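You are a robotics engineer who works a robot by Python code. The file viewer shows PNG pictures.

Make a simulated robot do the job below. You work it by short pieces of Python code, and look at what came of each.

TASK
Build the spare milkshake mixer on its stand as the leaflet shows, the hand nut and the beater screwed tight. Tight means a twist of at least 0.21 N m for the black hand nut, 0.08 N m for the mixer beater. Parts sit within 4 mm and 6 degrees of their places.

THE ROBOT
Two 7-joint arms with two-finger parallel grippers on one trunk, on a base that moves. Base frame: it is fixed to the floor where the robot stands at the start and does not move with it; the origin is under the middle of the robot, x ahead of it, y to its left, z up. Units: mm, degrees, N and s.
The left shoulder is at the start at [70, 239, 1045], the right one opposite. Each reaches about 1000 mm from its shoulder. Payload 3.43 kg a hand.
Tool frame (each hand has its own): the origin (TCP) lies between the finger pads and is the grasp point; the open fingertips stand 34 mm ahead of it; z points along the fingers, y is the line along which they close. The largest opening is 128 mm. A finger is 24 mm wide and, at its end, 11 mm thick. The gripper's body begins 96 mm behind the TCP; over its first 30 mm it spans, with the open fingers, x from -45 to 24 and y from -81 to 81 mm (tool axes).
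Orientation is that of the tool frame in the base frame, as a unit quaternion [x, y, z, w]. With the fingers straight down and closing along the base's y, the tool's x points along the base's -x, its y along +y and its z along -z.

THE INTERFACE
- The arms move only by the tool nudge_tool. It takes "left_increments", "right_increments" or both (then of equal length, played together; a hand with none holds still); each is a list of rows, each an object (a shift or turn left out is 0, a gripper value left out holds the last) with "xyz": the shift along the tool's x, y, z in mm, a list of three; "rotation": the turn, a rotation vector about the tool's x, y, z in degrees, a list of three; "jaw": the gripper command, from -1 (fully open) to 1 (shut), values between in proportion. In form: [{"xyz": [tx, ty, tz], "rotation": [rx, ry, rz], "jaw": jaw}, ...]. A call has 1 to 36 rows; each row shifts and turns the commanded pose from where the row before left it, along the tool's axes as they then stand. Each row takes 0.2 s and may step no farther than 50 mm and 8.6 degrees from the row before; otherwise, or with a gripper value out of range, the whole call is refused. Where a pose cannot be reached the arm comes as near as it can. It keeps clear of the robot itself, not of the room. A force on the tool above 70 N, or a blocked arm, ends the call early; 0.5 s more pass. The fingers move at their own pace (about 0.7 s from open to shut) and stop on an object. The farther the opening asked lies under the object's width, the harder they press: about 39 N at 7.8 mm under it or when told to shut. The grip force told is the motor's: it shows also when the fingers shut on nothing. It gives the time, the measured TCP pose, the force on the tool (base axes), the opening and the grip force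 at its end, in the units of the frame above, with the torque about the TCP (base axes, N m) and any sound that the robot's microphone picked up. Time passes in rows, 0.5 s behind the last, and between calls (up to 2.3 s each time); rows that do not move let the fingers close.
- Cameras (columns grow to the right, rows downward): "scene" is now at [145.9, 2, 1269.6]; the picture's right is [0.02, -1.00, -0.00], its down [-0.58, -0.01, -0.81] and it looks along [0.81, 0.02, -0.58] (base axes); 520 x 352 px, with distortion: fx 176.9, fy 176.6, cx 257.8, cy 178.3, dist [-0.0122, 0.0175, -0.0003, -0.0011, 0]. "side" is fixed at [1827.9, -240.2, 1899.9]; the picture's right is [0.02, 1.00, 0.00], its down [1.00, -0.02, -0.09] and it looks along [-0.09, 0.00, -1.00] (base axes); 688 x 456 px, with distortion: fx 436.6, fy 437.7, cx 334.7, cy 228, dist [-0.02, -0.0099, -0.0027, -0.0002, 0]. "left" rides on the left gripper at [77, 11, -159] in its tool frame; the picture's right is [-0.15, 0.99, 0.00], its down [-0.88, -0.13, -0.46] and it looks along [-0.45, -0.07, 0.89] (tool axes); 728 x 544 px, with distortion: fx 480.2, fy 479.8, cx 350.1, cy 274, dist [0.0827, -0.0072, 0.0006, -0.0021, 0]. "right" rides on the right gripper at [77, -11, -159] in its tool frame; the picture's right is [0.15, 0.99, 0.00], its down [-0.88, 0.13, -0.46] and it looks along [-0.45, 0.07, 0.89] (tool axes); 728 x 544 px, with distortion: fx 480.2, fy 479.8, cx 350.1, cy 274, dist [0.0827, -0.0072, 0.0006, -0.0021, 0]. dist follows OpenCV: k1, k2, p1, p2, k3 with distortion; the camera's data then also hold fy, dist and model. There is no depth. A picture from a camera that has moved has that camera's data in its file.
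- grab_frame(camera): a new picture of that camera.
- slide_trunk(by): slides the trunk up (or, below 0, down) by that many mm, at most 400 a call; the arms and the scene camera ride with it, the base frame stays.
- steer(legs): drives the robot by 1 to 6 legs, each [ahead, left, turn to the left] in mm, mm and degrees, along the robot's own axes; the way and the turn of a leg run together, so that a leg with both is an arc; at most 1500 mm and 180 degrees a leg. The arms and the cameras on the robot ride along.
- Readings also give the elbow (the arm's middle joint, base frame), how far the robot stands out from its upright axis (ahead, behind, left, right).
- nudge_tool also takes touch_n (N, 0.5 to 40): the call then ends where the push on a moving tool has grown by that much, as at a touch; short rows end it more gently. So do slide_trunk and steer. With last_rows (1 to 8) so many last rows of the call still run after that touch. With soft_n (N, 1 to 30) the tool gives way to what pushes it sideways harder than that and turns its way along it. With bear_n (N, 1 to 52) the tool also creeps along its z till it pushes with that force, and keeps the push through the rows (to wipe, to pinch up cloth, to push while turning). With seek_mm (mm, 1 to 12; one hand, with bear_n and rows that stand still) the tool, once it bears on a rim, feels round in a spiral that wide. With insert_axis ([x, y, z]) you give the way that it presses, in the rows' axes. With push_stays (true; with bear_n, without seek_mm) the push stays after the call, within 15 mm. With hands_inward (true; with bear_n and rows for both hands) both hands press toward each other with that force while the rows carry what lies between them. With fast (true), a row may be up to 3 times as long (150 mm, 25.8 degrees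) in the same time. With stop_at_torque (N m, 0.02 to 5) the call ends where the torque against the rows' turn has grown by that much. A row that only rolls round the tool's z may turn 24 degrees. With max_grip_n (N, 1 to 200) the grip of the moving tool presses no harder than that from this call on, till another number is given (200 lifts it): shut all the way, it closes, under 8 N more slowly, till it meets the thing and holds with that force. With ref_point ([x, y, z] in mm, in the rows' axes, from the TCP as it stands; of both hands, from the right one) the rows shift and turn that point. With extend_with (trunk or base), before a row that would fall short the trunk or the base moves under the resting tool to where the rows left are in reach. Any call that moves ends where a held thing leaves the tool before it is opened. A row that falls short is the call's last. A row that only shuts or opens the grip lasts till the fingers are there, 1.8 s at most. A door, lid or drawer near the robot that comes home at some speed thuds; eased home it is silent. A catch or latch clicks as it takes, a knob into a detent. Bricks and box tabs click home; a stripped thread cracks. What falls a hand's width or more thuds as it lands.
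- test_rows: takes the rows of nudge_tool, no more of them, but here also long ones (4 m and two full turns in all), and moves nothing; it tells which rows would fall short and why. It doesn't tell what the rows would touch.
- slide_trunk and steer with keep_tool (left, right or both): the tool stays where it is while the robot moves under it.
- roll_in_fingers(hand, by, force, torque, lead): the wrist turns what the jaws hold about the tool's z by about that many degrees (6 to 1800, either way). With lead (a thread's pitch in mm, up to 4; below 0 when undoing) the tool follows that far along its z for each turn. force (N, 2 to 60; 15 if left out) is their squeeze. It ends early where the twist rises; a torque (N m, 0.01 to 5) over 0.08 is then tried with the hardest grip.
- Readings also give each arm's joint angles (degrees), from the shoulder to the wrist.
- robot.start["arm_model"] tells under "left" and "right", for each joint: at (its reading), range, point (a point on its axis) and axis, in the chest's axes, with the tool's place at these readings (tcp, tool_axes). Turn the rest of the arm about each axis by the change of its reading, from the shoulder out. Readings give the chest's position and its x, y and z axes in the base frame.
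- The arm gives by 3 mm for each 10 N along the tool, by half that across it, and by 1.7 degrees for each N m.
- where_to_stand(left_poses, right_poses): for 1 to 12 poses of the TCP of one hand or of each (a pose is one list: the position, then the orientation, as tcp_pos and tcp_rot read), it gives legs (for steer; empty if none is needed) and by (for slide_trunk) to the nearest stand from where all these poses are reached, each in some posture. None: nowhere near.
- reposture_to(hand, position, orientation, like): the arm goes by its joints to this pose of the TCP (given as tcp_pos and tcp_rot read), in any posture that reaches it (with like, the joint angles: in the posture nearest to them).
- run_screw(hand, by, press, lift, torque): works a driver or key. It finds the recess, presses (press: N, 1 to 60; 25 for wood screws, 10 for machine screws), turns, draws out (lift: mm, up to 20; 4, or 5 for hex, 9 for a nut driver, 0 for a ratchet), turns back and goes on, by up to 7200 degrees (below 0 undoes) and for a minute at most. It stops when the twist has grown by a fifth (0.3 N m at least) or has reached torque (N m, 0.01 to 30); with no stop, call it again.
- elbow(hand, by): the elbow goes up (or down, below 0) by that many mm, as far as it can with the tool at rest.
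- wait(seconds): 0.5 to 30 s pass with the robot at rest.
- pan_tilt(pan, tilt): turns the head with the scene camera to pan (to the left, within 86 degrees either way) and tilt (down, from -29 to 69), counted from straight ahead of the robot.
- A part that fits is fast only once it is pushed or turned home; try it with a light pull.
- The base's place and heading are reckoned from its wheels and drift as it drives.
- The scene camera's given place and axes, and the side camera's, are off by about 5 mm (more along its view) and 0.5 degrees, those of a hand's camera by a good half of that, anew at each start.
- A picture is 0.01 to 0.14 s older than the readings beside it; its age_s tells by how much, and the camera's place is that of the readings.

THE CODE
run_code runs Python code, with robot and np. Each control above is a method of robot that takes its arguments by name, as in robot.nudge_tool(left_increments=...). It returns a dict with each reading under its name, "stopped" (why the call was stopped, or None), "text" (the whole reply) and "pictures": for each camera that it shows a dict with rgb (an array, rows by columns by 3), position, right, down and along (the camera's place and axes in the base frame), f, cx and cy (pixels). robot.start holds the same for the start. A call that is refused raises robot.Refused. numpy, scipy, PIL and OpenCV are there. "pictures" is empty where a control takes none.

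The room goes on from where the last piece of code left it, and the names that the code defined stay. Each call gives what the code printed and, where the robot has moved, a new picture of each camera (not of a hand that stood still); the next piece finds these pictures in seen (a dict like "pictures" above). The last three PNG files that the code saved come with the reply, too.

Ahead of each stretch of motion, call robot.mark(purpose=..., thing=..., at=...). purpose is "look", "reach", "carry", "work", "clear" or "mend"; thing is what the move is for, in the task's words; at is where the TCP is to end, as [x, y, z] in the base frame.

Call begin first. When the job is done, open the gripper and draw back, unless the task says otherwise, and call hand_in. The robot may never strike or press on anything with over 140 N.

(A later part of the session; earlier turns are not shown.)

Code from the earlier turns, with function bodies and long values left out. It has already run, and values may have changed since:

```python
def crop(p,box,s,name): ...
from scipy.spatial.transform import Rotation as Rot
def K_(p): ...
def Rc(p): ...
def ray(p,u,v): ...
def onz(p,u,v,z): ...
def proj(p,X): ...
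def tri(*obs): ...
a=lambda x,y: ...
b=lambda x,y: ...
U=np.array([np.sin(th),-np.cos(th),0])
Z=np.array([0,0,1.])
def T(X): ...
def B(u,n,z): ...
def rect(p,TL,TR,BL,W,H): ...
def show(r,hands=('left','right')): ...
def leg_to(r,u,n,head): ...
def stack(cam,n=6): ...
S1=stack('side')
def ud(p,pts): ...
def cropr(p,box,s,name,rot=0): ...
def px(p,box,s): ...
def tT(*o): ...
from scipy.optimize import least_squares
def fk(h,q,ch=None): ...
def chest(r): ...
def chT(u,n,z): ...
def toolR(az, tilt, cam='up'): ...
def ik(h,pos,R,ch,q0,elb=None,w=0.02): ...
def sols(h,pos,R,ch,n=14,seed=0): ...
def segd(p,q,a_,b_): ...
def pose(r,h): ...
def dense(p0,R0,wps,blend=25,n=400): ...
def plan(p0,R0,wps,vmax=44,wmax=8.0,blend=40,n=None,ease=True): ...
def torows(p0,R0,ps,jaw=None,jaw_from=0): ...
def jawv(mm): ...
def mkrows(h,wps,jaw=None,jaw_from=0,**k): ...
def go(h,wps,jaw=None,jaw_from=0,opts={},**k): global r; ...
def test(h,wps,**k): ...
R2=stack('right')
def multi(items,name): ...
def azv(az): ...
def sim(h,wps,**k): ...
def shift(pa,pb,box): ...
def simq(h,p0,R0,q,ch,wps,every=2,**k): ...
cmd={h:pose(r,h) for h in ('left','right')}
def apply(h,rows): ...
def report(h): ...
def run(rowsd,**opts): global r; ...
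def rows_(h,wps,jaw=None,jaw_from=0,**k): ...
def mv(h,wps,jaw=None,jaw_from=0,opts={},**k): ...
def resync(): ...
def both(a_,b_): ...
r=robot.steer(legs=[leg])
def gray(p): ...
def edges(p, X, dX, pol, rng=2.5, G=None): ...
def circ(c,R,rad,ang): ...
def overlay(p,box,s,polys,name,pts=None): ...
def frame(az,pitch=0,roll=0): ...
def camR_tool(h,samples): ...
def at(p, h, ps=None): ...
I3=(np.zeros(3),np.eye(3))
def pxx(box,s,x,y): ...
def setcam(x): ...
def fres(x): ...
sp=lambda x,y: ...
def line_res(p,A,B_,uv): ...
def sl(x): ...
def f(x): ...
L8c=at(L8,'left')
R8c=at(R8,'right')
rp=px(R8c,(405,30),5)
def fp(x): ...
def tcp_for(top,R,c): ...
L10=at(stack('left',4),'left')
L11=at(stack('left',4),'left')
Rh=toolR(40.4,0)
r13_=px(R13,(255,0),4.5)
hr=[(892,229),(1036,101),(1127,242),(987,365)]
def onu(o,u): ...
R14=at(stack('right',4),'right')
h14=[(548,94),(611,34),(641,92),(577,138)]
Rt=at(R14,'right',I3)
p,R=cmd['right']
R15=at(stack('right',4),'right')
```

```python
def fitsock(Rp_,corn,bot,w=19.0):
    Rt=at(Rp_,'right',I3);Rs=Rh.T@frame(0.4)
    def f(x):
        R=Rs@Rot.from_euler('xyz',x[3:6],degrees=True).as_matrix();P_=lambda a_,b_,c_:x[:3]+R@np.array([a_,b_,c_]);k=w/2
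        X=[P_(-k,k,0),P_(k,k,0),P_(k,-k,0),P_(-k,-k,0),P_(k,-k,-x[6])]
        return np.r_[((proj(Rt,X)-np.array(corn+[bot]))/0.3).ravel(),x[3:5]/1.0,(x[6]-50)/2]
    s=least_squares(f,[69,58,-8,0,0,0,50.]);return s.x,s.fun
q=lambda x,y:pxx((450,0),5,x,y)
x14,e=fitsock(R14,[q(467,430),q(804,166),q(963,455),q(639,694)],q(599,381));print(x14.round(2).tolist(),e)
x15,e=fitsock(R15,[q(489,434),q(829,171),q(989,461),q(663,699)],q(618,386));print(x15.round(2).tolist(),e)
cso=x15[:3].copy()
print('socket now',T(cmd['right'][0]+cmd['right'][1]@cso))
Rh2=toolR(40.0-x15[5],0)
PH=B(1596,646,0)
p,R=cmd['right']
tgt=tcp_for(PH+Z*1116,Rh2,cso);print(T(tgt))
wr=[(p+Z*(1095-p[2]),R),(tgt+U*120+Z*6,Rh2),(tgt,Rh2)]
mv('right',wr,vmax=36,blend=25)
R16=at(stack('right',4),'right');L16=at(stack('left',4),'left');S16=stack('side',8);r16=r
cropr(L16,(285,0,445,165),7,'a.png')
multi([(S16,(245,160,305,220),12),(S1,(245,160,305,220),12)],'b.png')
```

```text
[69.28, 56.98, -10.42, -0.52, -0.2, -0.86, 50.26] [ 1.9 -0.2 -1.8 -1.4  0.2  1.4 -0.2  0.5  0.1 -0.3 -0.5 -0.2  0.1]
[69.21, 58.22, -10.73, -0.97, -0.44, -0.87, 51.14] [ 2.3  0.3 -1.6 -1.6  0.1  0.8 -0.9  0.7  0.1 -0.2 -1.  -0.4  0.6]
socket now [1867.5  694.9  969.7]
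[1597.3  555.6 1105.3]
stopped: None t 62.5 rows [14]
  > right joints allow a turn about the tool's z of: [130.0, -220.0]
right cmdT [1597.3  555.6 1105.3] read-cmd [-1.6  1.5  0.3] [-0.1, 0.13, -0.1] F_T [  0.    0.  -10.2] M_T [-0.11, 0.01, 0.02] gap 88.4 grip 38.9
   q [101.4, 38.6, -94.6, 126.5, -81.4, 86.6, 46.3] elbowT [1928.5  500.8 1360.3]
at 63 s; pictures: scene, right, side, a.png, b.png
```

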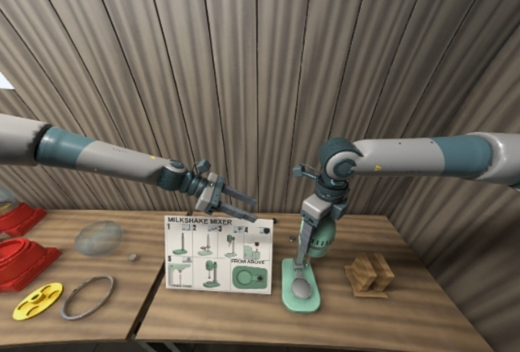

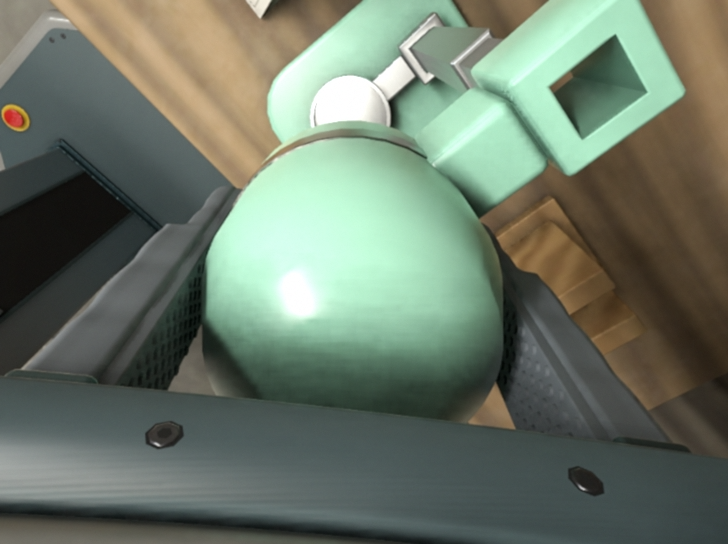

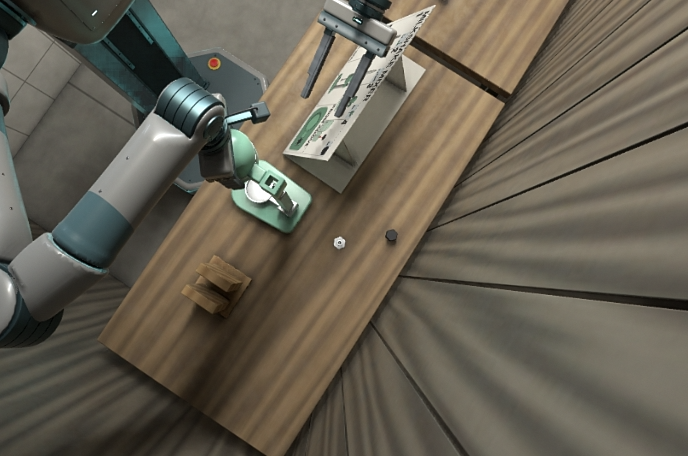

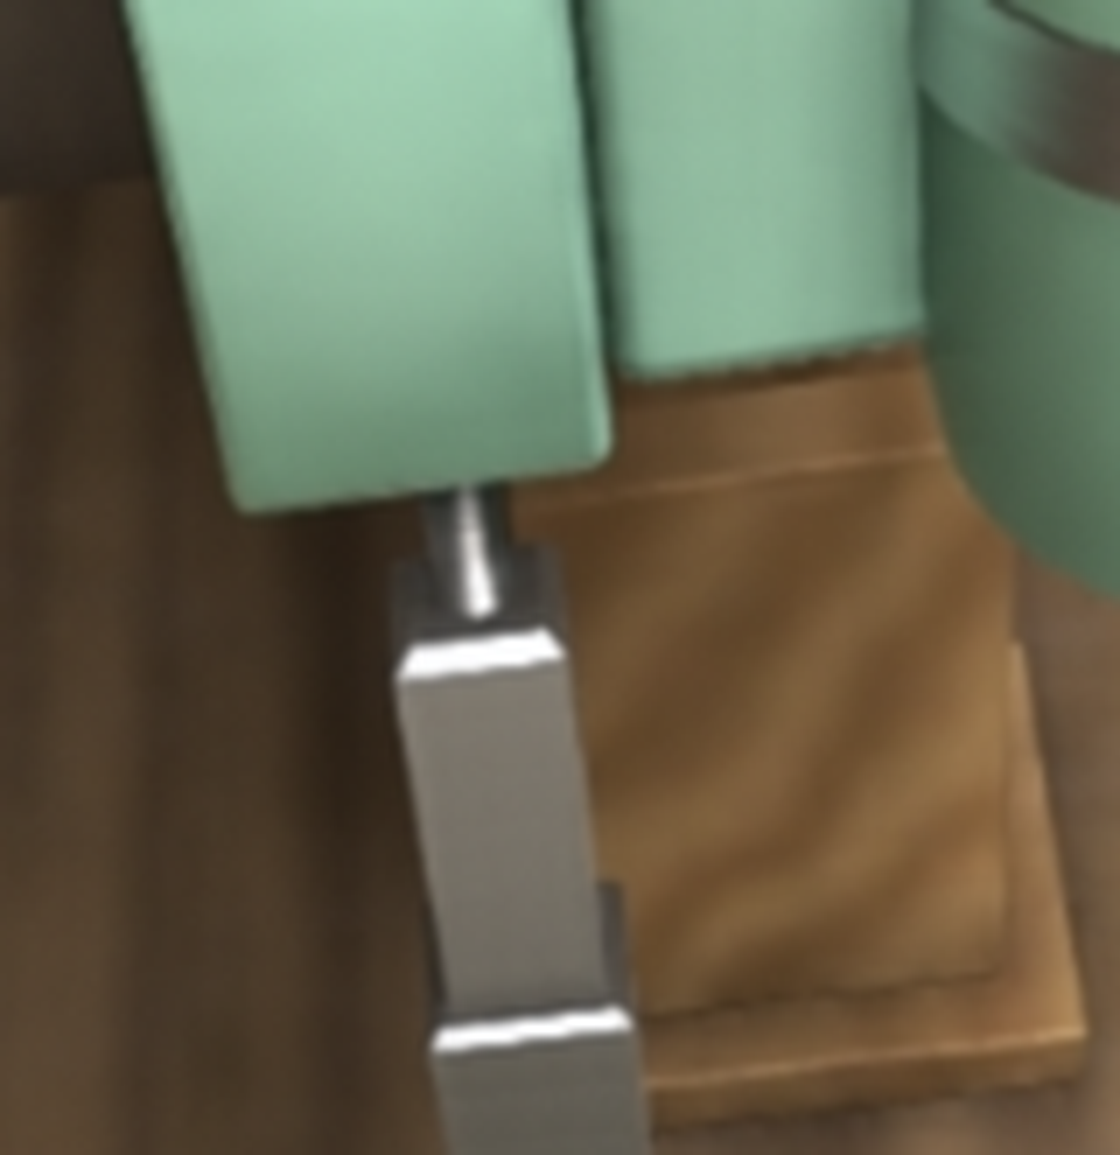

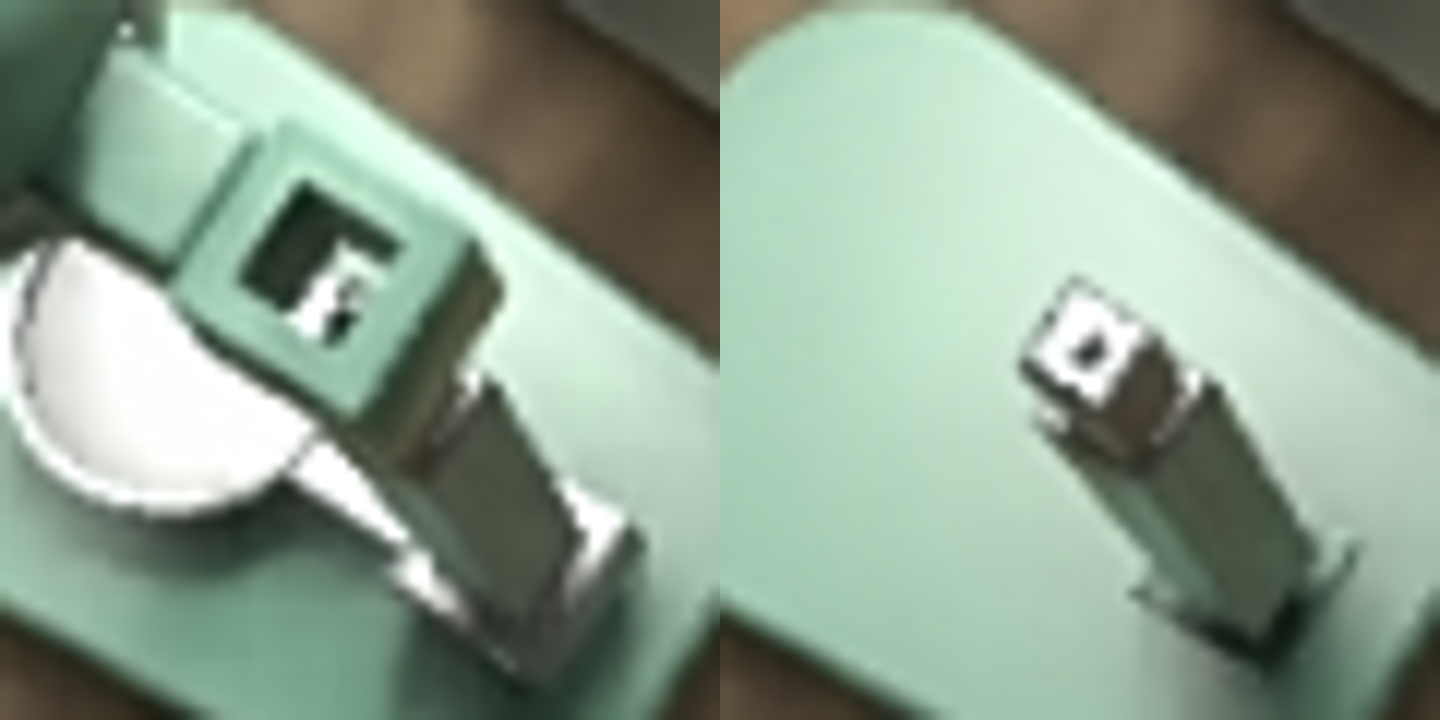

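```python
l16=px(L16,(285,0),7)
print('tenon face',onu(l16(398,682),1586.5),onu(l16(566,660),1586.5))
print('socket face',onu(l16(232,500),1578.5),onu(l16(597,440),1578.5),'edge top',onu(l16(128,5),1578.5),onu(l16(553,5),1578.5))
print('socket bottom edge',onu(l16(260,516),1577.5),onu(l16(580,468),1577.5))
s16=px(S16,(245,160),12);s1=px(S1,(245,160),12)
hc=np.array([T(onz(*s16(*q_),1116)) for q_ in [(303,177),(405,243),(335,348),(238,277)]]);print(hc,hc.mean(0))
oc=np.array([T(onz(*s16(*q_),1116)) for q_ in [(282,118),(472,235),(352,418),(170,292)]]);print(oc,oc.mean(0))
tc=np.array([T(onz(*s1(*q_),1037)) for q_ in [(358,278),(440,330),(380,410),(300,355)]]);print(tc,tc.mean(0))
print('post shift',shift(S1,S16,(283,197,295,210)),'stand',shift(S1,S16,(270,222,300,240)))
cropr(R16,(390,0,520,110),9,'a.png')
```

```text
tenon face [1586.5  650.  1038.6] [1586.5  632.6 1038.5]
socket face [1578.5  661.9 1067.6] [1578.5  627.2 1068.5] edge top [1578.5  661.8 1113.2] [1578.5  627.3 1108.2]
socket bottom edge [1577.5  659.4 1066.3] [1577.5  629.1 1066.6]
[[1559.1  662.5 1116. ]
 [1558.9  681.1 1116. ]
 [1578.   681.3 1116. ]
 [1577.2  662.9 1116. ]] [1568.3  672.  1116. ]
[[1553.4  654.7 1116. ]
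 [1552.2  688.9 1116. ]
 [1585.4  689.5 1116. ]
 [1584.9  655.7 1116. ]] [1569.   672.2 1116. ]
[[1560.6  660.4 1037. ]
 [1560.2  676.7 1037. ]
 [1576.9  676.  1037. ]
 [1576.6  659.7 1037. ]] [1568.6  668.2 1037. ]
post shift [-1.6 -2.1] stand [-0.5  0.2]
at 63 s; pictures: a.png
```

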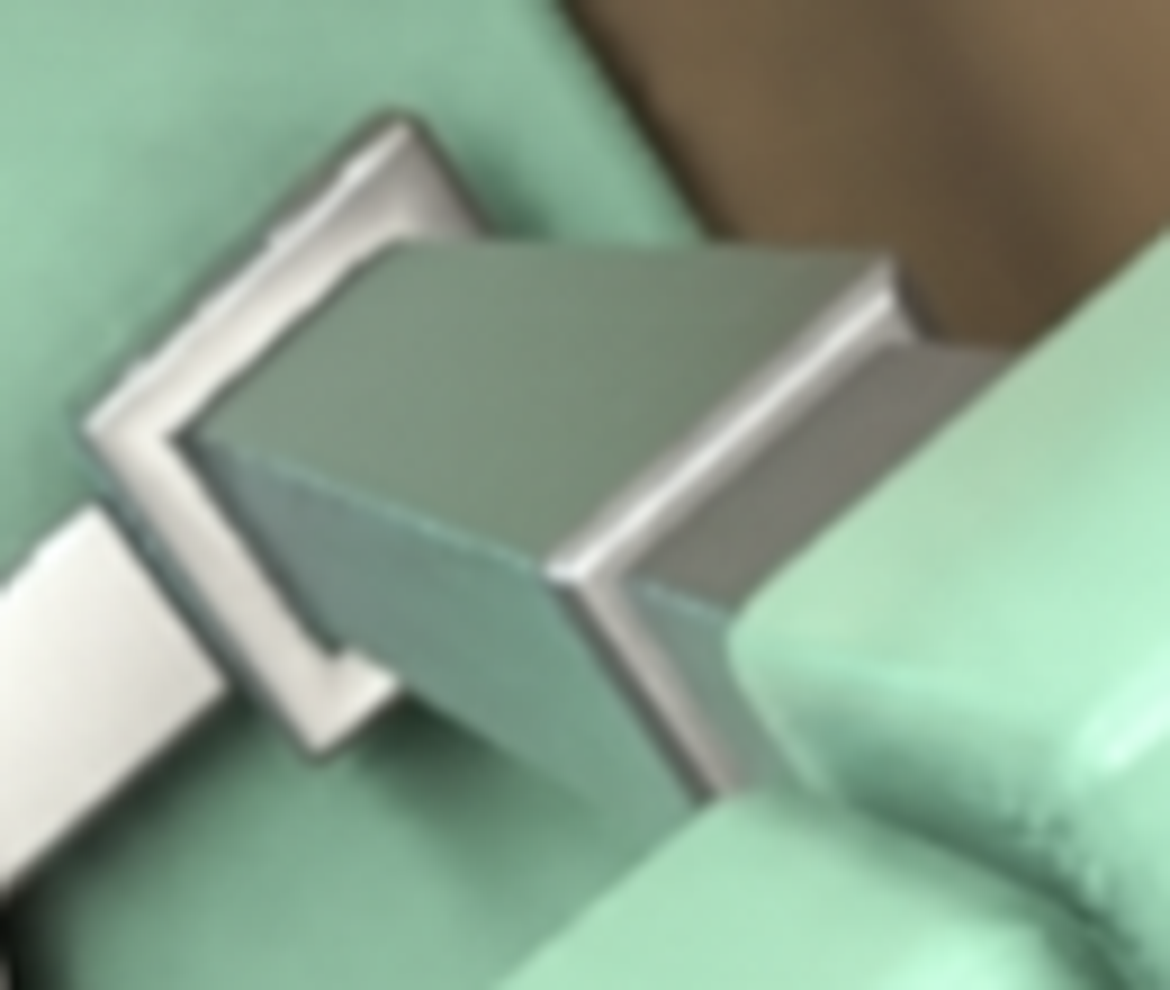

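```python
r16_=px(R16,(390,0),9)
def yawn(a_,b_): d=b_-a_;return round(np.degrees(np.arctan2(-d[0],d[1])),2)
def yawu(a_,b_): d=b_-a_;return round(np.degrees(np.arctan2(d[1],d[0])),2)
a1,a2,a3=[T(onz(*r16_(*q_),985)) for q_ in [(548,576),(890,256),(705,803)]];print(a1,a2,a3,yawn(a1,a2),yawu(a1,a3))
a1,a2,a3=[T(onz(*r16_(*q_),806)) for q_ in [(82,428),(402,115),(318,755)]];print(a1,a2,a3,yawn(a1,a2),yawu(a1,a3))
a1,a2,a3,a4=[T(onz(R16,*q_,1116)) for q_ in [q(489,434),q(829,171),q(989,461),q(663,699)]];print((a1+a2+a3+a4)/4,yawn(a1,a2),yawn(a4,a3),yawu(a1,a4),yawu(a2,a3))
print('slip',shift(R15,R16,(540,25,660,150)))
```

```text
[1586.7  632.8  985. ] [1586.   656.1  985. ] [1602.7  632.8  985. ] 1.58 0.15
[1578.9  625.   806. ] [1578.2  662.1  806. ] [1616.1  625.1  806. ] 1.0 0.11
[1596.  646. 1116.] -1.13 -0.01 0.83 0.26
slip [0.3 0.2]
at 63 s; pictures: none, as the robot has not moved
```

```python
Rh3=Rot.from_rotvec(Z*np.radians(0.5)).as_matrix()@Rh2
PH=B(1596.6,643.0,0)
mv('right',[(tcp_for(PH+Z*1108,Rh3,cso),Rh3),(tcp_for(PH+Z*1032,Rh3,cso),Rh3)],vmax=5,blend=4,opts=dict(touch_n=4))
R17=at(stack('right',4),'right');L17=at(stack('left',4),'left');r17=r
cropr(L17,(285,0,445,215),6,'a.png')
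cropr(R17,(450,0,700,200),5,'b.png')
```

```text
stopped: stopped in row 19 (right hand): the force on the tool changed by as much as was asked; the commanded pose now lies on the row's line, as far along as the tool got t 66.8 rows [19]
  > right joints allow a turn about the tool's z of: [120.0, -220.0]
  > stopped in row 19 (right hand): the force on the tool changed by as much as was asked; the commanded pose now lies on the row's line, as far along as the tool got
right cmdT [1597.6  553.  1030.8] read-cmd [0. 0. 0.] [0.0, 0.0, 0.0] F_T [  0.2   2.2 -10.1] M_T [-0.12, -0.01, 0.06] gap 88.0 grip 39.1
   q [93.4, 38.6, -98.9, 127.9, -92.4, 82.8, 47.6] elbowT [1933.2  508.1 1312.7]
at 67 s; pictures: scene, right, side, a.png, b.png
```

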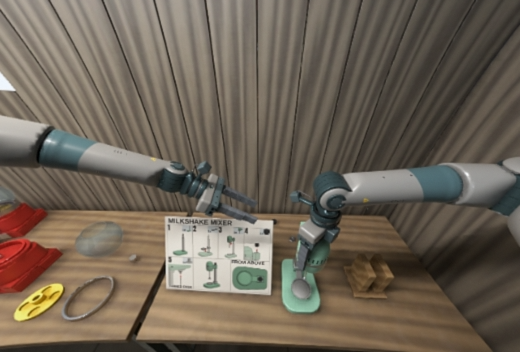

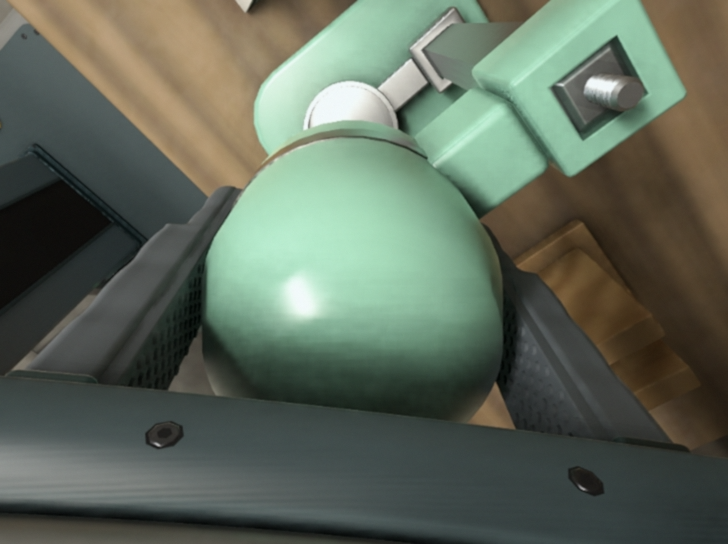

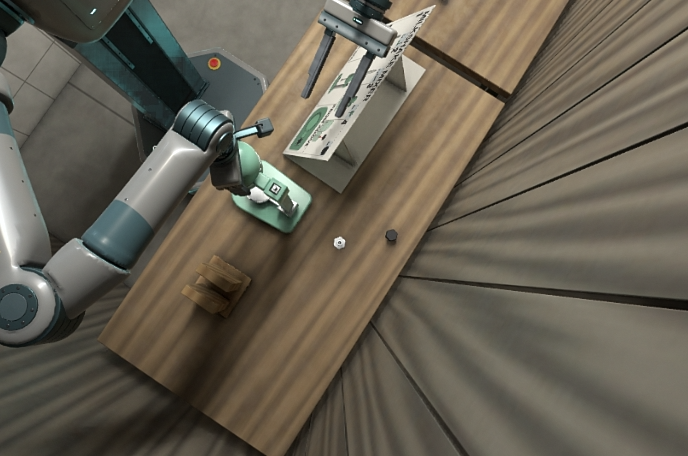

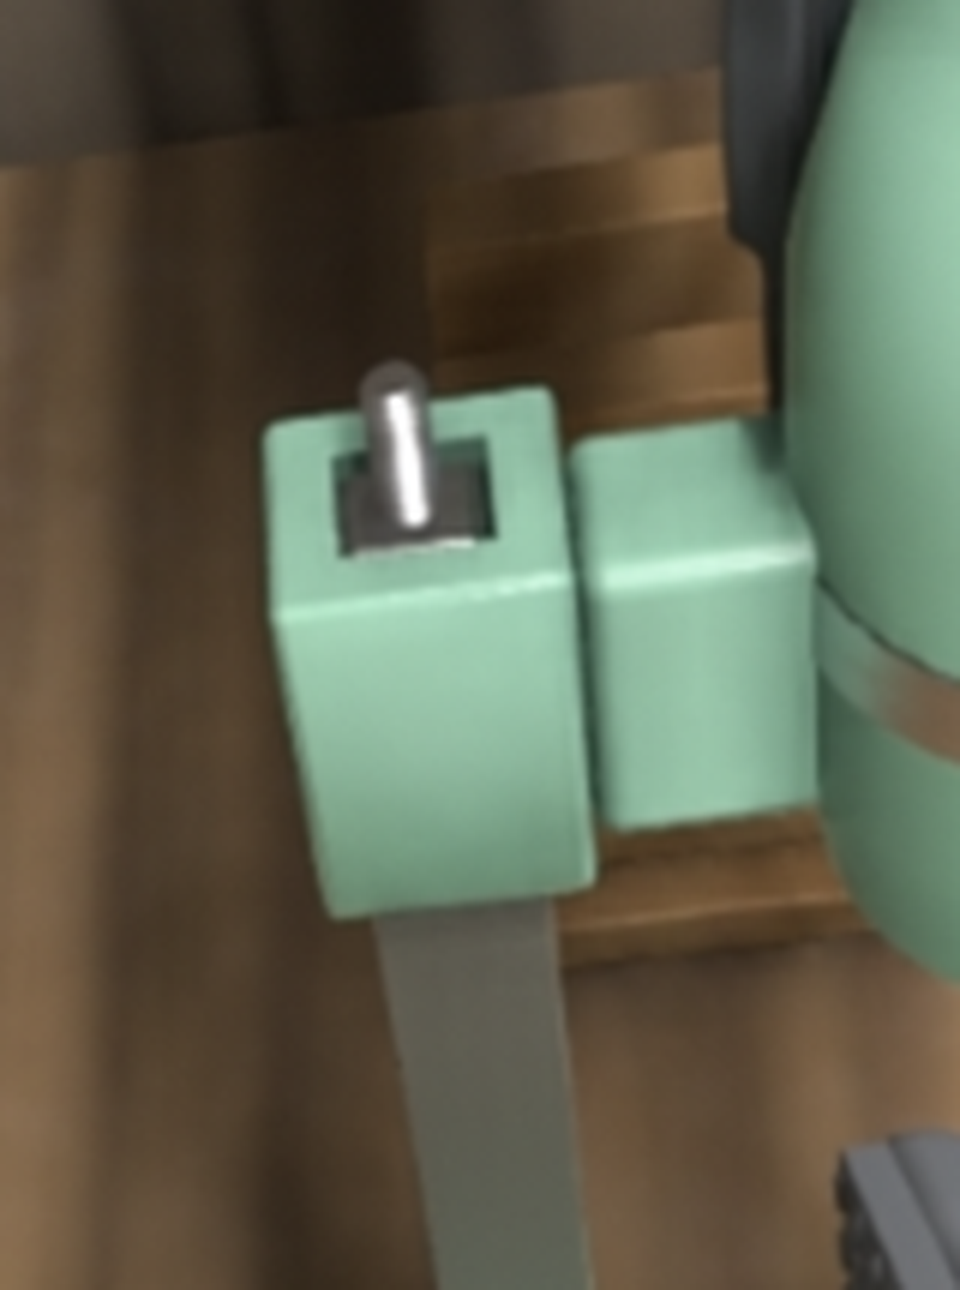

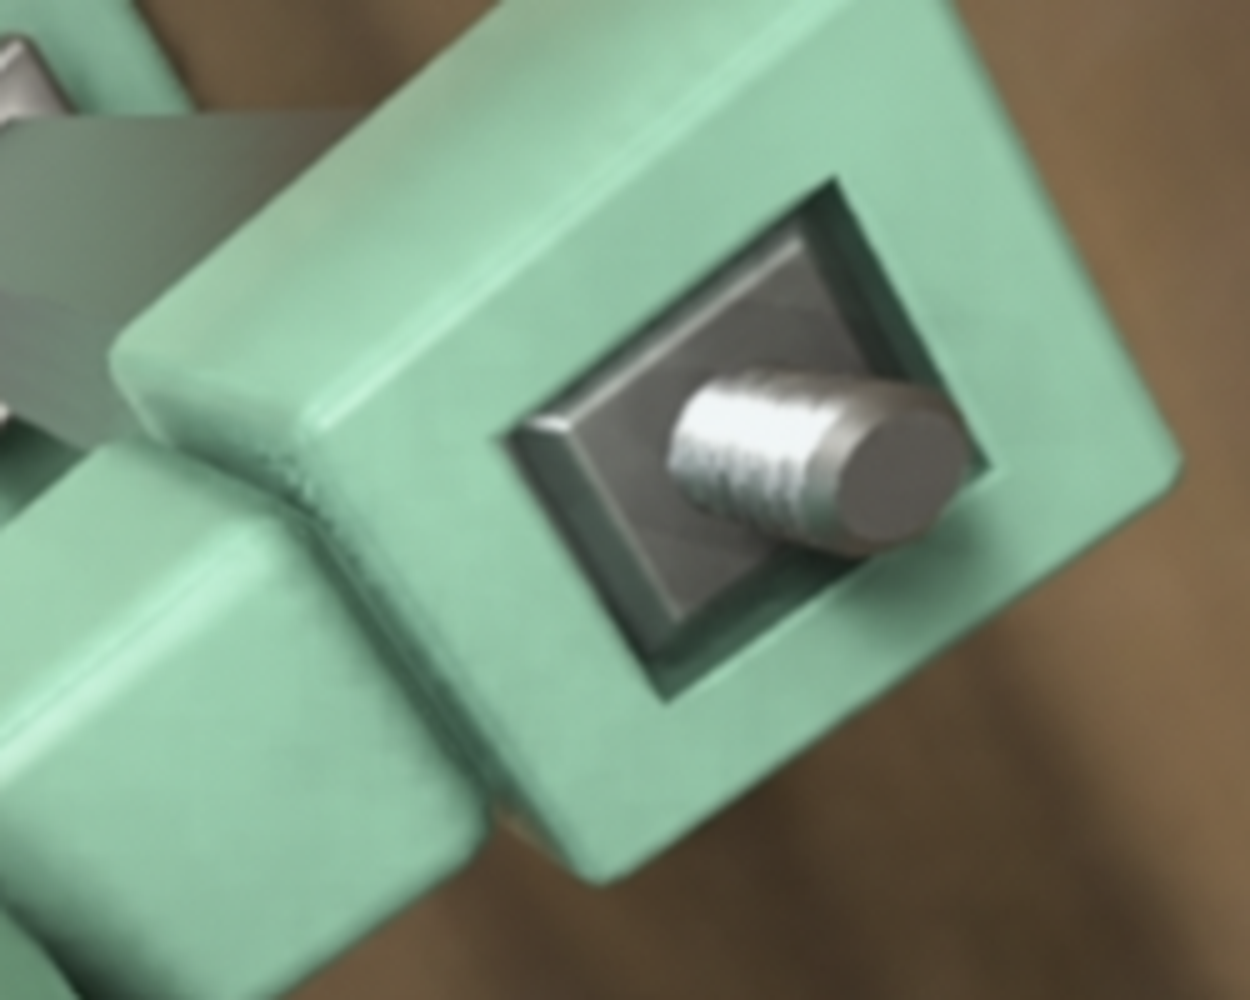

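```python
print('nut',tT((L8c,352,148),(L10,275,119.5),(L11,261,85)),tT((L8c,352,148),(R8c,478,340)))
print('beater',tT((L8c,440.5,212.5),rp(166,1241)),T(onz(*rp(166,1241),761)))
nv=[(200,85),(290,170),(285,275),(190,335),(70,265),(60,150)]
print([T(onz(*px(R2,(470,202),10)(*q_),762))[:2] for q_ in [(155,135),(250,115),(322,195),(270,290),(165,305),(112,220)]])
multi([(L10,(255,100,295,140),12),(L11,(240,65,285,110),11),(S1,(380,225,403,248),21)],'a.png')
for z in (762,):
    v=np.array([T(onz(*px(S1,(220,150),8)(*q_),z))[:2] for q_ in [(1385,633),(1421,672),(1405,720),(1352,727),(1323,690),(1340,643)]]);d=v-v.mean(0);print(np.degrees(np.arctan2(-d[:,0],d[:,1]))%60,np.linalg.norm(d,axis=1))
    v=np.array([T(onz(*px(S1,(220,150),8)(*q_),746))[:2] for q_ in [(958,688),(1001,717),(1001,768),(955,798),(912,770),(912,715)]]);d=v-v.mean(0);print(np.degrees(np.arctan2(-d[:,0],d[:,1]))%60,np.linalg.norm(d,axis=1))
p,R=cmd['right']
wr=[(p+Z*135,R),(B(1720,600,1170),toolR(60,20)),(B(1770,635,1020),toolR(90,60))]
q=simq('right',p,R,np.array(r['right_joint angles'],float),chest(r),wr,every=3)
chA=chT(1446,255,1293)
print('A');q=simq('right',B(1770,805,1020),toolR(90,60),q,chA,[(B(1660,805,830),toolR(90,60)),(B(1620,805,770),toolR(90,60))],every=3)
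wl=[(B(1510,740,1100),toolR(-90,0))]
q=simq('left',*cmd['left'],np.array(r['left_joint angles'],float),chest(r),wl,every=3)
print('A');q=simq('left',B(1510,909,1100),toolR(-90,0),q,chA,[(B(1510,909,780),toolR(-90,0)),(B(1510,850,1130),toolR(-90,0)),(B(1596,643,1110),toolR(-90,0))],every=4)
```

```text
nut (array([1507.9,  913.2,  751.3]), array([1.1, 1.4, 0.6])) (array([1508.2,  913.6,  750.6]), array([1.1, 1.1]))
beater (array([1603.6,  803.1,  762.5]), array([0.6, 0.6])) [1603.1  804.4  761. ]
[array([1518.3,  899.6]), array([1505.9,  894.9]), array([1492.4,  905.2]), array([1495.6,  920.4]), array([1509.9,  924.7]), array([1520.9,  913. ])]
[46.8 43.6 44.3 40.8 44.5 42.7] [16.3 16.6 16.9 16.4 16.  15.9]
[2.1 3.6 4.  2.1 5.3 1.9] [18.1 17.  16.9 18.3 17.3 17.3]
0 [1597.6  553.  1045.1] [ 95.  39. -98. 127. -91.  83.  47.] 0.0 el [1931.8  509.6 1318.5] wr [1598.4  552.4 1281.1] leaf 333
3 [1605.5  556.  1155.8] [105.  40. -91. 126. -77.  89.  43.] 0.0 el [1943.   491.5 1381.3] wr [1610.5  552.1 1391.7] leaf 434
6 [1703.2  593.7 1167.8] [100.  61. -86. 125. -80.  80.   7.] 0.0 el [2050.3  383.9 1339.5] wr [1764.8  557.2 1392.7] leaf 501
9 [1739.3  613.5 1112.2] [ 87.  72. -85. 117. -71.  62. -30.] 0.0 el [2086.8  317.7 1290. ] wr [1871.5  578.2 1304.4] leaf 506
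12 [1761.8  629.2 1044.7] [ 70.  72. -82. 101. -46.  58. -75.] 0.0 el [2085.7  312.  1243.2] wr [1951.1  616.8 1185.1] leaf 509
14 [1770.  635. 1020.] [ 64.  69. -79.  93. -37.  63. -90.] 0.0 el [2077.3  323.5 1220.2] wr [1974.4  635.  1138. ] leaf 514
A
0 [1762.9  805.  1007.7] [ 63.  68. -80.  91. -37.  62. -91.] 0.0 el [2069.9  494.9 1213.5] wr [1967.3  805.  1125.8] leaf 512
3 [1707.1  805.   911.3] [ 56.  60. -82.  89. -39.  54. -96.] 0.0 el [2041.4  522.9 1163.2] wr [1911.5  805.  1029.4] leaf 446
6 [1644.7  805.   807.1] [  48.   50.  -83.   80.  -40.   48. -102.] 0.0 el [1990.6  550.3 1096.8] wr [1849.   805.   925.1] leaf 392
8 [1620.  805.  770.] [  46.   45.  -83.   76.  -40.   46. -105.] 0.0 el [1965.8  558.3 1071.1] wr [1824.4  805.   888. ] leaf 379
0 [1399.9  644.3 1119.1] [ 118.   37. -138.  113.    6.   20.  -99.] 0.0 el [ 970.3  483.6 1440.7] wr [1205.4  637.6 1252.7] leaf 258
3 [1438.5  677.8 1112.4] [ 127.   16. -147.  105.    1.   24.  -82.] 0.0 el [1109.3  505.7 1526.5] wr [1299.5  674.  1303.1] leaf 304
6 [1480.5  714.4 1105.1] [ 128.   -1. -147.   89.  -18.   39.  -55.] 0.0 el [1235.7  513.6 1534.8] wr [1420.   713.1 1333.2] leaf 334
9 [1510.  740. 1100.] [ 124.  -12. -147.   73.  -26.   55.  -46.] 0.0 el [1316.1  518.7 1502.8] wr [1509.9  740.  1336. ] leaf 341
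A
0 [1510.   909.  1085.3] [ 121.  -12. -147.   71.  -27.   55.  -46.] 0.0 el [1316.1  687.9 1488.3] wr [1509.9  909.  1321.3] leaf 391
4 [1510.  909.  928.] [ 105.  -13. -147.   67.  -41.   47.  -39.] 0.0 el [1316.8  728.1 1374.6] wr [1509.9  909.  1164. ] leaf 275
8 [1510.   899.3  837.7] [  94.  -13. -147.   63.  -50.   45.  -35.] 0.0 el [1317.2  736.  1298.5] wr [1509.9  899.3 1073.7] leaf 214
12 [1510.   871.4 1003.2] [ 114.   -8. -140.   80.  -46.   49.  -31.] 0.0 el [1290.2  714.8 1443.1] wr [1509.9  871.4 1239.2] leaf 303
16 [1530.3  801.2 1125.3] [ 129.   -7. -133.   92.  -40.   53.  -25.] 0.0 el [1282.1  661.8 1543.9] wr [1530.2  801.2 1361.3] leaf 382
20 [1590.4  656.5 1111.3] [ 139.  -17. -127.  107.  -37.   41.   -9.] 0.0 el [1355.2  600.6 1583.9] wr [1590.3  656.5 1347.3] leaf 365
21 [1596.  643. 1110.] [ 139.  -18. -126.  108.  -37.   40.   -7.] 0.0 el [1363.2  593.6 1586.3] wr [1595.9  643.  1346. ] leaf 367
at 67 s; pictures: a.png
```

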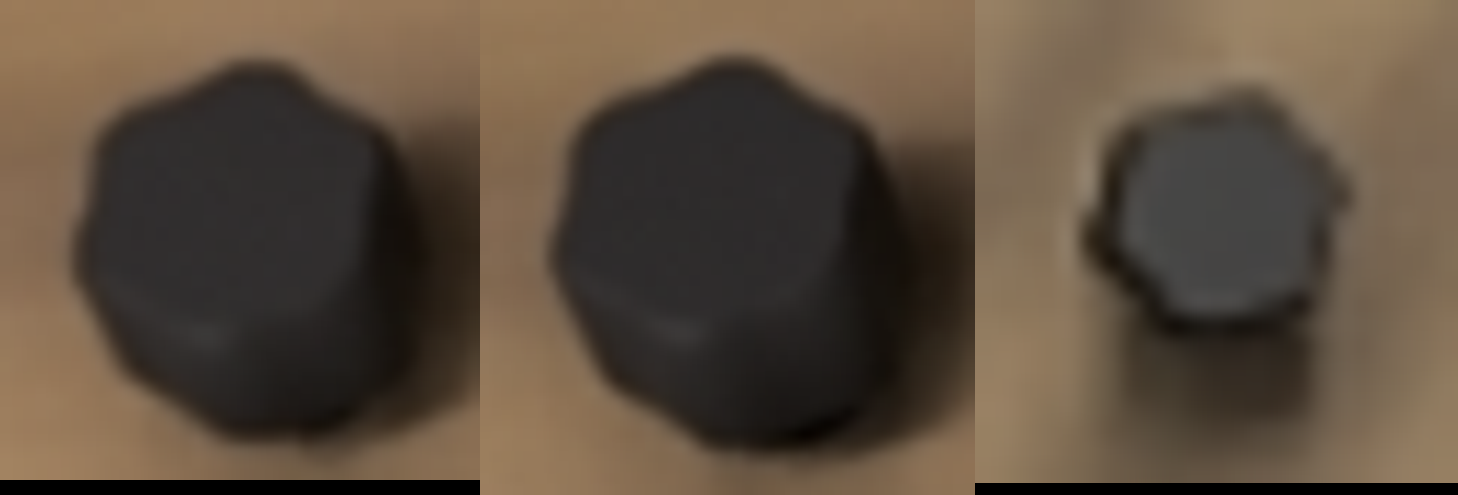

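```python
p,R=cmd['right']
Rn=toolR(-76,0);Rb=toolR(90,60)
ps=[(p-Z*1.0,R),(p-Z*2.0,R)]
rr=torows(p,R,ps)+[{'jaw':jawv(114)},{}]
p1=p-Z*2.0
r2=torows(p1,R,plan(p1,R,[(p+Z*135,R),(B(1725,600,1175),toolR(60,20)),(B(1775,635,1020),Rb)],vmax=40,blend=25))
r2[8]['jaw']=jawv(44)
rr+=r2
rl=rows_('left',[(B(1508,743,1100),Rn)],jaw=jawv(54),n=12)
rl=[{}]*(len(rr)-len(rl))+rl
print(robot.test_rows(left_increments=rl,right_increments=rr)['text'],len(rr))
robot.mark(purpose='clear',thing='mixer head',at=list(B(1775,635,1020)))
run({'left':rl,'right':rr})
L18=at(stack('left',4),'left');R18=at(stack('right',3),'right');r18=r
```

```text
every row is in reach 19
stopped: None t 71.8 rows [19, 19]
  > left joints allow a turn about the tool's z of: [160.0, -200.0]
  > right joints allow a turn about the tool's z of: [290.0, -90.0]
left cmdT [1508.  743. 1100.] read-cmd [-0.4  0.6 -0.8] [-0.05, 0.1, 0.12] F_T [0.4 0.1 0.5] M_T [0.0, 0.0, 0.0] gap 53.5 grip 0.0
   q [123.0, -9.9, -144.6, 73.1, -29.4, 56.5, -30.1] elbowT [1302.5  523.3 1499.1]
right cmdT [1775.  635. 1020.] read-cmd [ 1.9 -1.2 -0.6] [-0.12, -0.23, -0.16] F_T [ 0.3 -0.3  0.6] M_T [-0.04, -0.0, 0.01] gap 43.7 grip 0.0
   q [65.0, 69.7, -80.1, 93.1, -37.0, 63.0, -89.9] elbowT [2079.9  316.2 1223.1]
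at 72 s; pictures: scene, right, left, side
```

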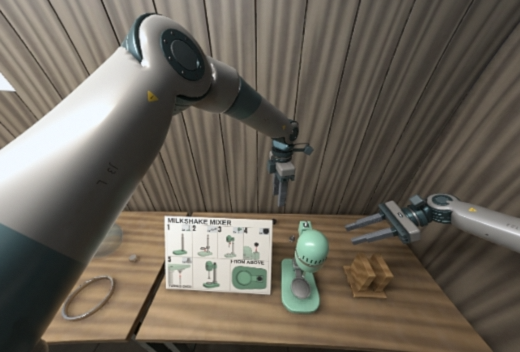

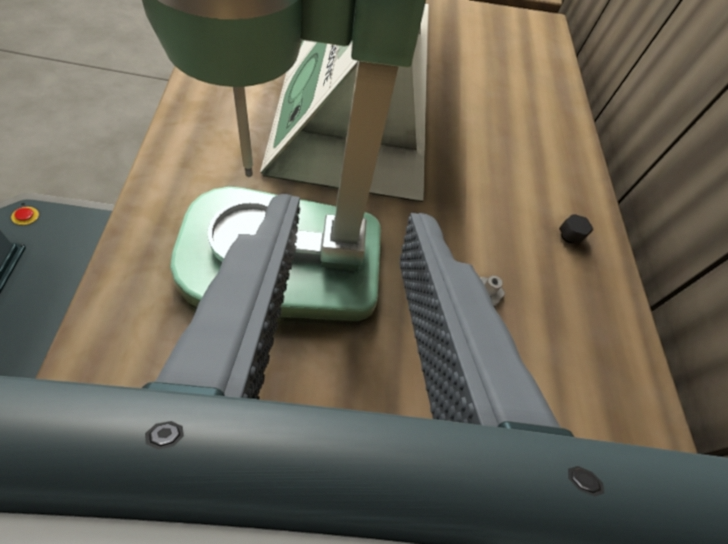

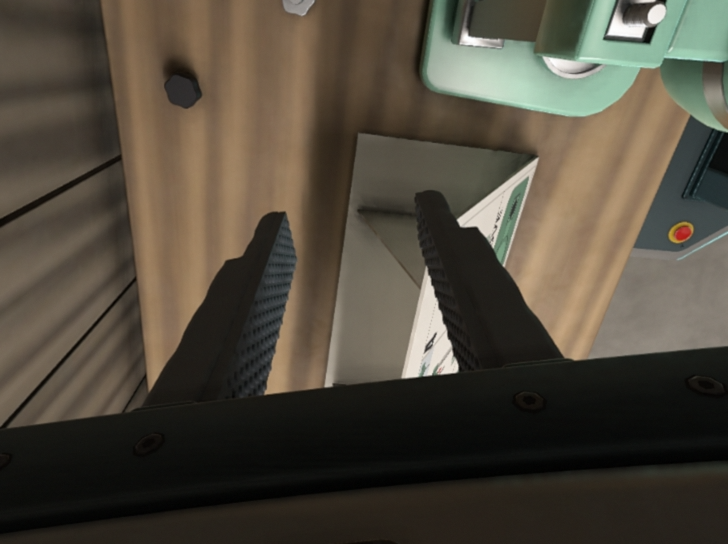

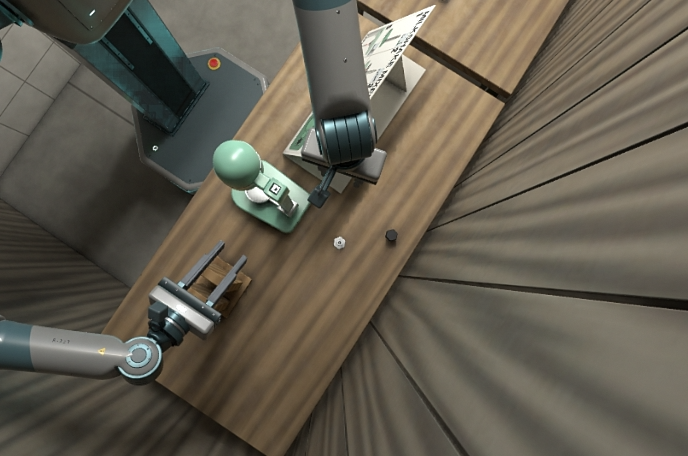

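```python
cropr(R18,(215,70,285,190),10,'a.png')
print('spindle tip',onu((R18,249,175),1596),'top',onu((R18,239,87),1596),'post',onu((R18,376,66),1608),onu((R18,348,238),1608))
print('nut',tT((L18,182,92),(R18,577,226)))
print('stud',T(onz(L18,656,13,1057)))
robot.mark(purpose='reach',thing='black hand nut',at=list(B(1508,912,780)))
leg=leg_to(r,1446.5,255,54.8);print(leg)
r=robot.steer(legs=[leg]); show(r);resync()
L19=at(stack('left',4),'left');R19=at(stack('right',4),'right');r19=r
```

```text
spindle tip [1596.   557.7  867.4] top [1596.   555.7  949.2] post [1608.   641.8  988.6] [1608.   646.   817.8]
nut (array([1510.4,  905.3,  767.4]), array([1., 1.]))
stud [1597.1  641.6 1057. ]
[169.23602429207295, 0.33434454069436015, 0.0]
stopped: None t 74.3
left T [1506.4  912.3 1099.7] pos [1757.0, -119.8, 1099.7] rot [0.983, -0.181, -0.001, -0.001] F [-0.2, -0.2, -0.9] M [-0.01, -0.03, -0.04] gap 53.5 grip 0.1
   q [123.1, -9.9, -144.6, 73.2, -29.4, 56.4, -30.1] elbowT [1304.9  685.1 1500.9]
right T [1775.7  803.1 1019.1] pos [1914.6, -364.0, 1019.1] rot [0.263, 0.826, 0.15, -0.475] F [0.5, -0.4, 0.0] M [0.0, -0.01, 0.02] gap 43.7 grip 0.2
   q [65.0, 69.6, -80.1, 93.2, -37.1, 62.9, -89.8] elbowT [2077.3  488.8 1222.5]
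base [1328.5, -622.3, 54.6] [1444.7  254.8] chest [1336.2, -623.6, 1293.2] out [728.0, 299.0, 306.0, 704.0]
at 74 s; pictures: scene, right, left, side, a.png
```

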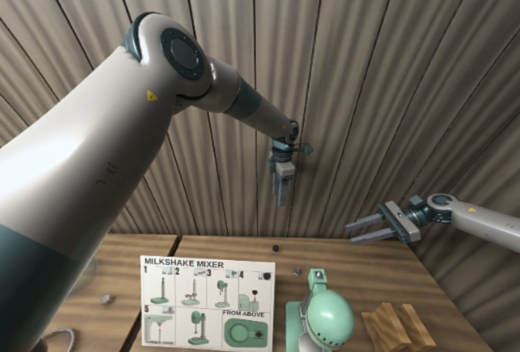

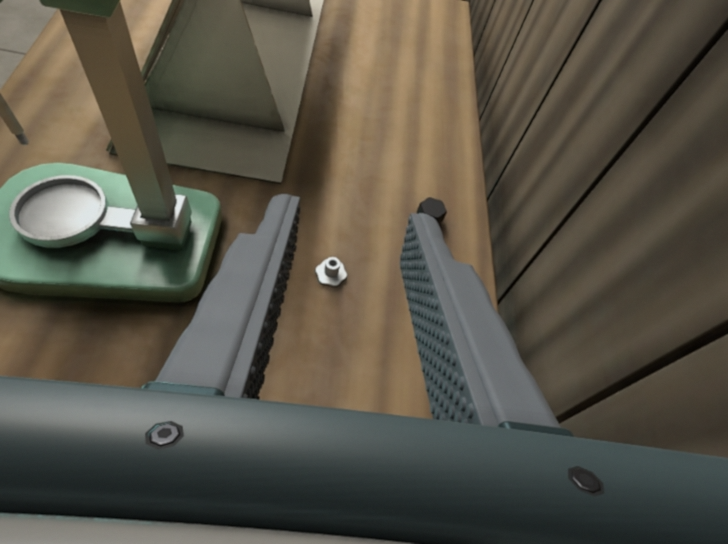

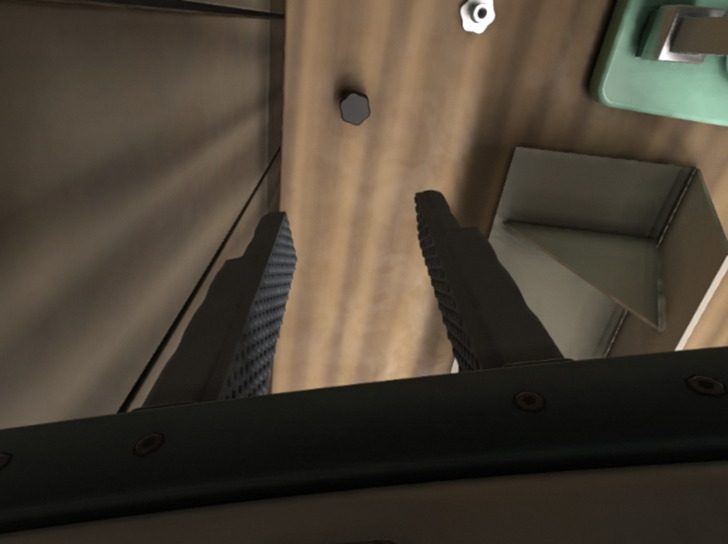

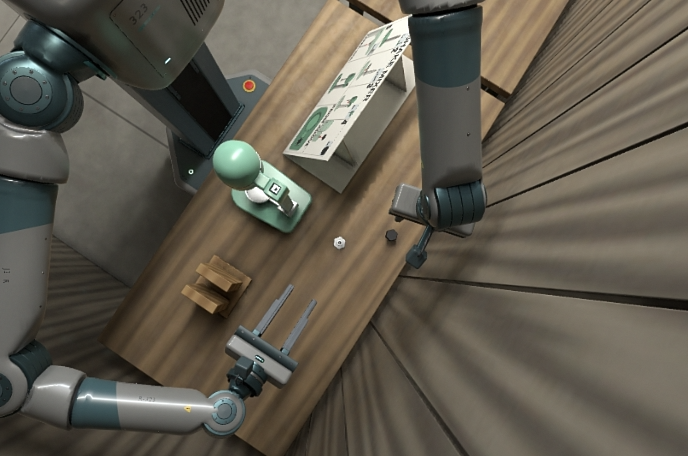

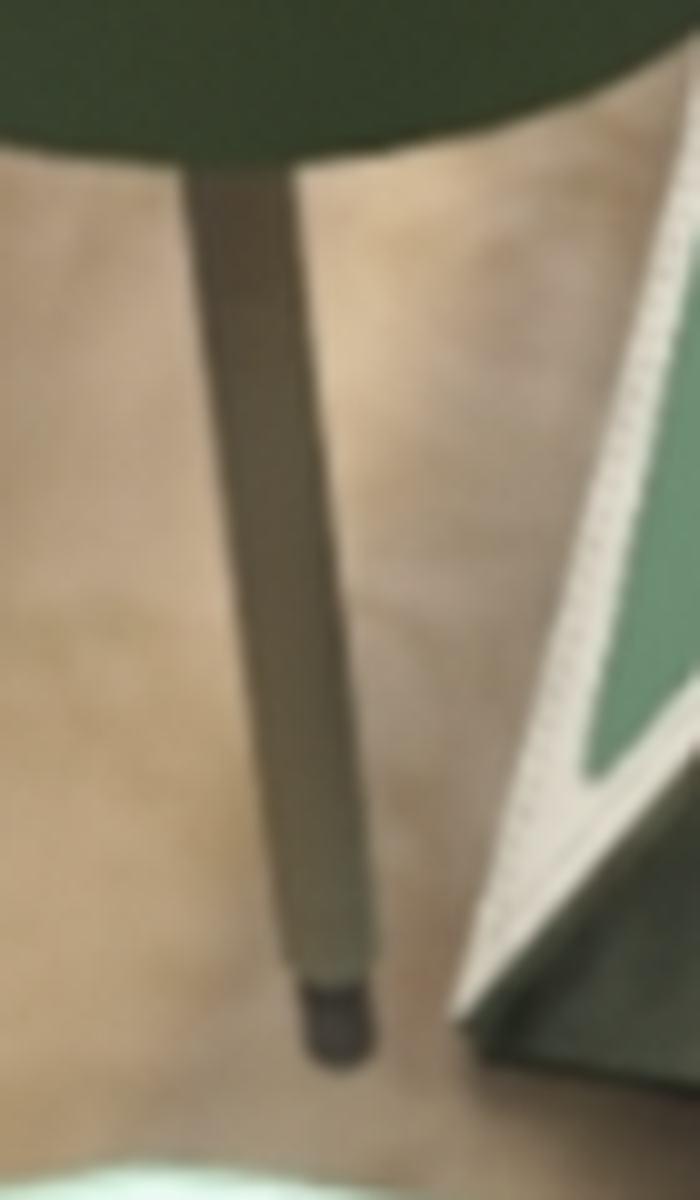

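```python
# wall: groove lines seen from two places
def hline(p,uv):
    o,d=ray(p,*uv);return T(o)[:2],T(d)[:2]/np.linalg.norm(d[:2])
for a_,b_ in [((60,189),(200,8)),((60,365),(240,215))]:
    (o1,d1),(o2,d2)=hline(L18,a_),hline(L19,b_);t=np.linalg.solve(np.c_[d1,-d2],o2-o1);print('wall',o1+t[0]*d1)
print('nut',T(onz(L19,355,109,764)),tT((L19,355,109),(R19,433,208)),tT((L19,355,109),(L18,182,92)))
print('beater',tT((L19,481,13),(R19,332,264)))
multi([(L19,(335,88,375,128),12),(R19,(310,250,355,295),11),(L19,(455,0,500,40),11)],'a.png')
```

```text
wall [1591.7  742.2]
wall [ 922.5 1266.2]
nut [1510.2  910.3  764. ] (array([1509.6,  910.2,  759.9]), array([0., 0.])) (array([1508.9,  910.1,  755.1]), array([0., 0.]))
beater (array([1600.9,  804.7,  757.6]), array([0.5, 0.5]))
at 74 s; pictures: a.png
```

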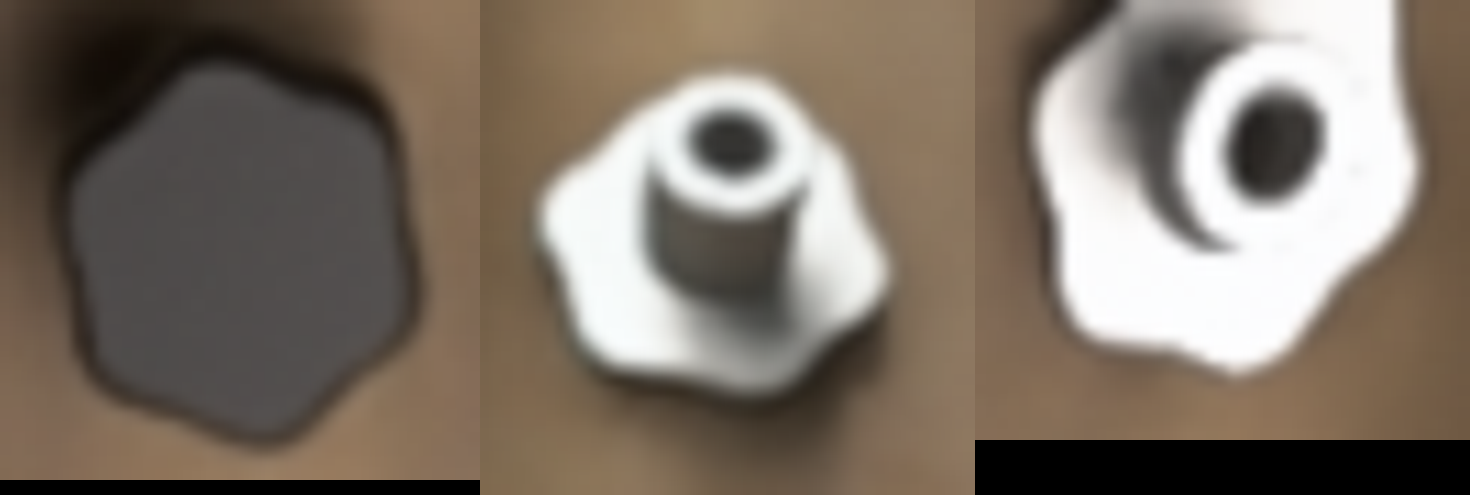

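```python
Rn=toolR(-75.5,0)
mv('left',[(B(1510,910,805),Rn)],vmax=42)
L20=at(stack('left',4),'left');R20=at(stack('right',3),'right');r20=r
cropr(L20,(270,170,440,320),7,'a.png')
```

```text
stopped: None t 76.7 rows [9]
  > left joints allow a turn about the tool's z of: [150.0, -190.0]
left cmdT [1510.  910.  805.] read-cmd [-1.3 -0.5  0.3] [-0.2, 0.16, -0.13] F_T [0.  0.  0.1] M_T [-0.03, -0.01, 0.01] gap 53.5 grip 0.0
   q [82.7, -4.9, -125.6, 58.1, -76.7, 56.5, -14.3] elbowT [1272.   741.3 1222.3]
at 77 s; pictures: scene, left, side, a.png
```

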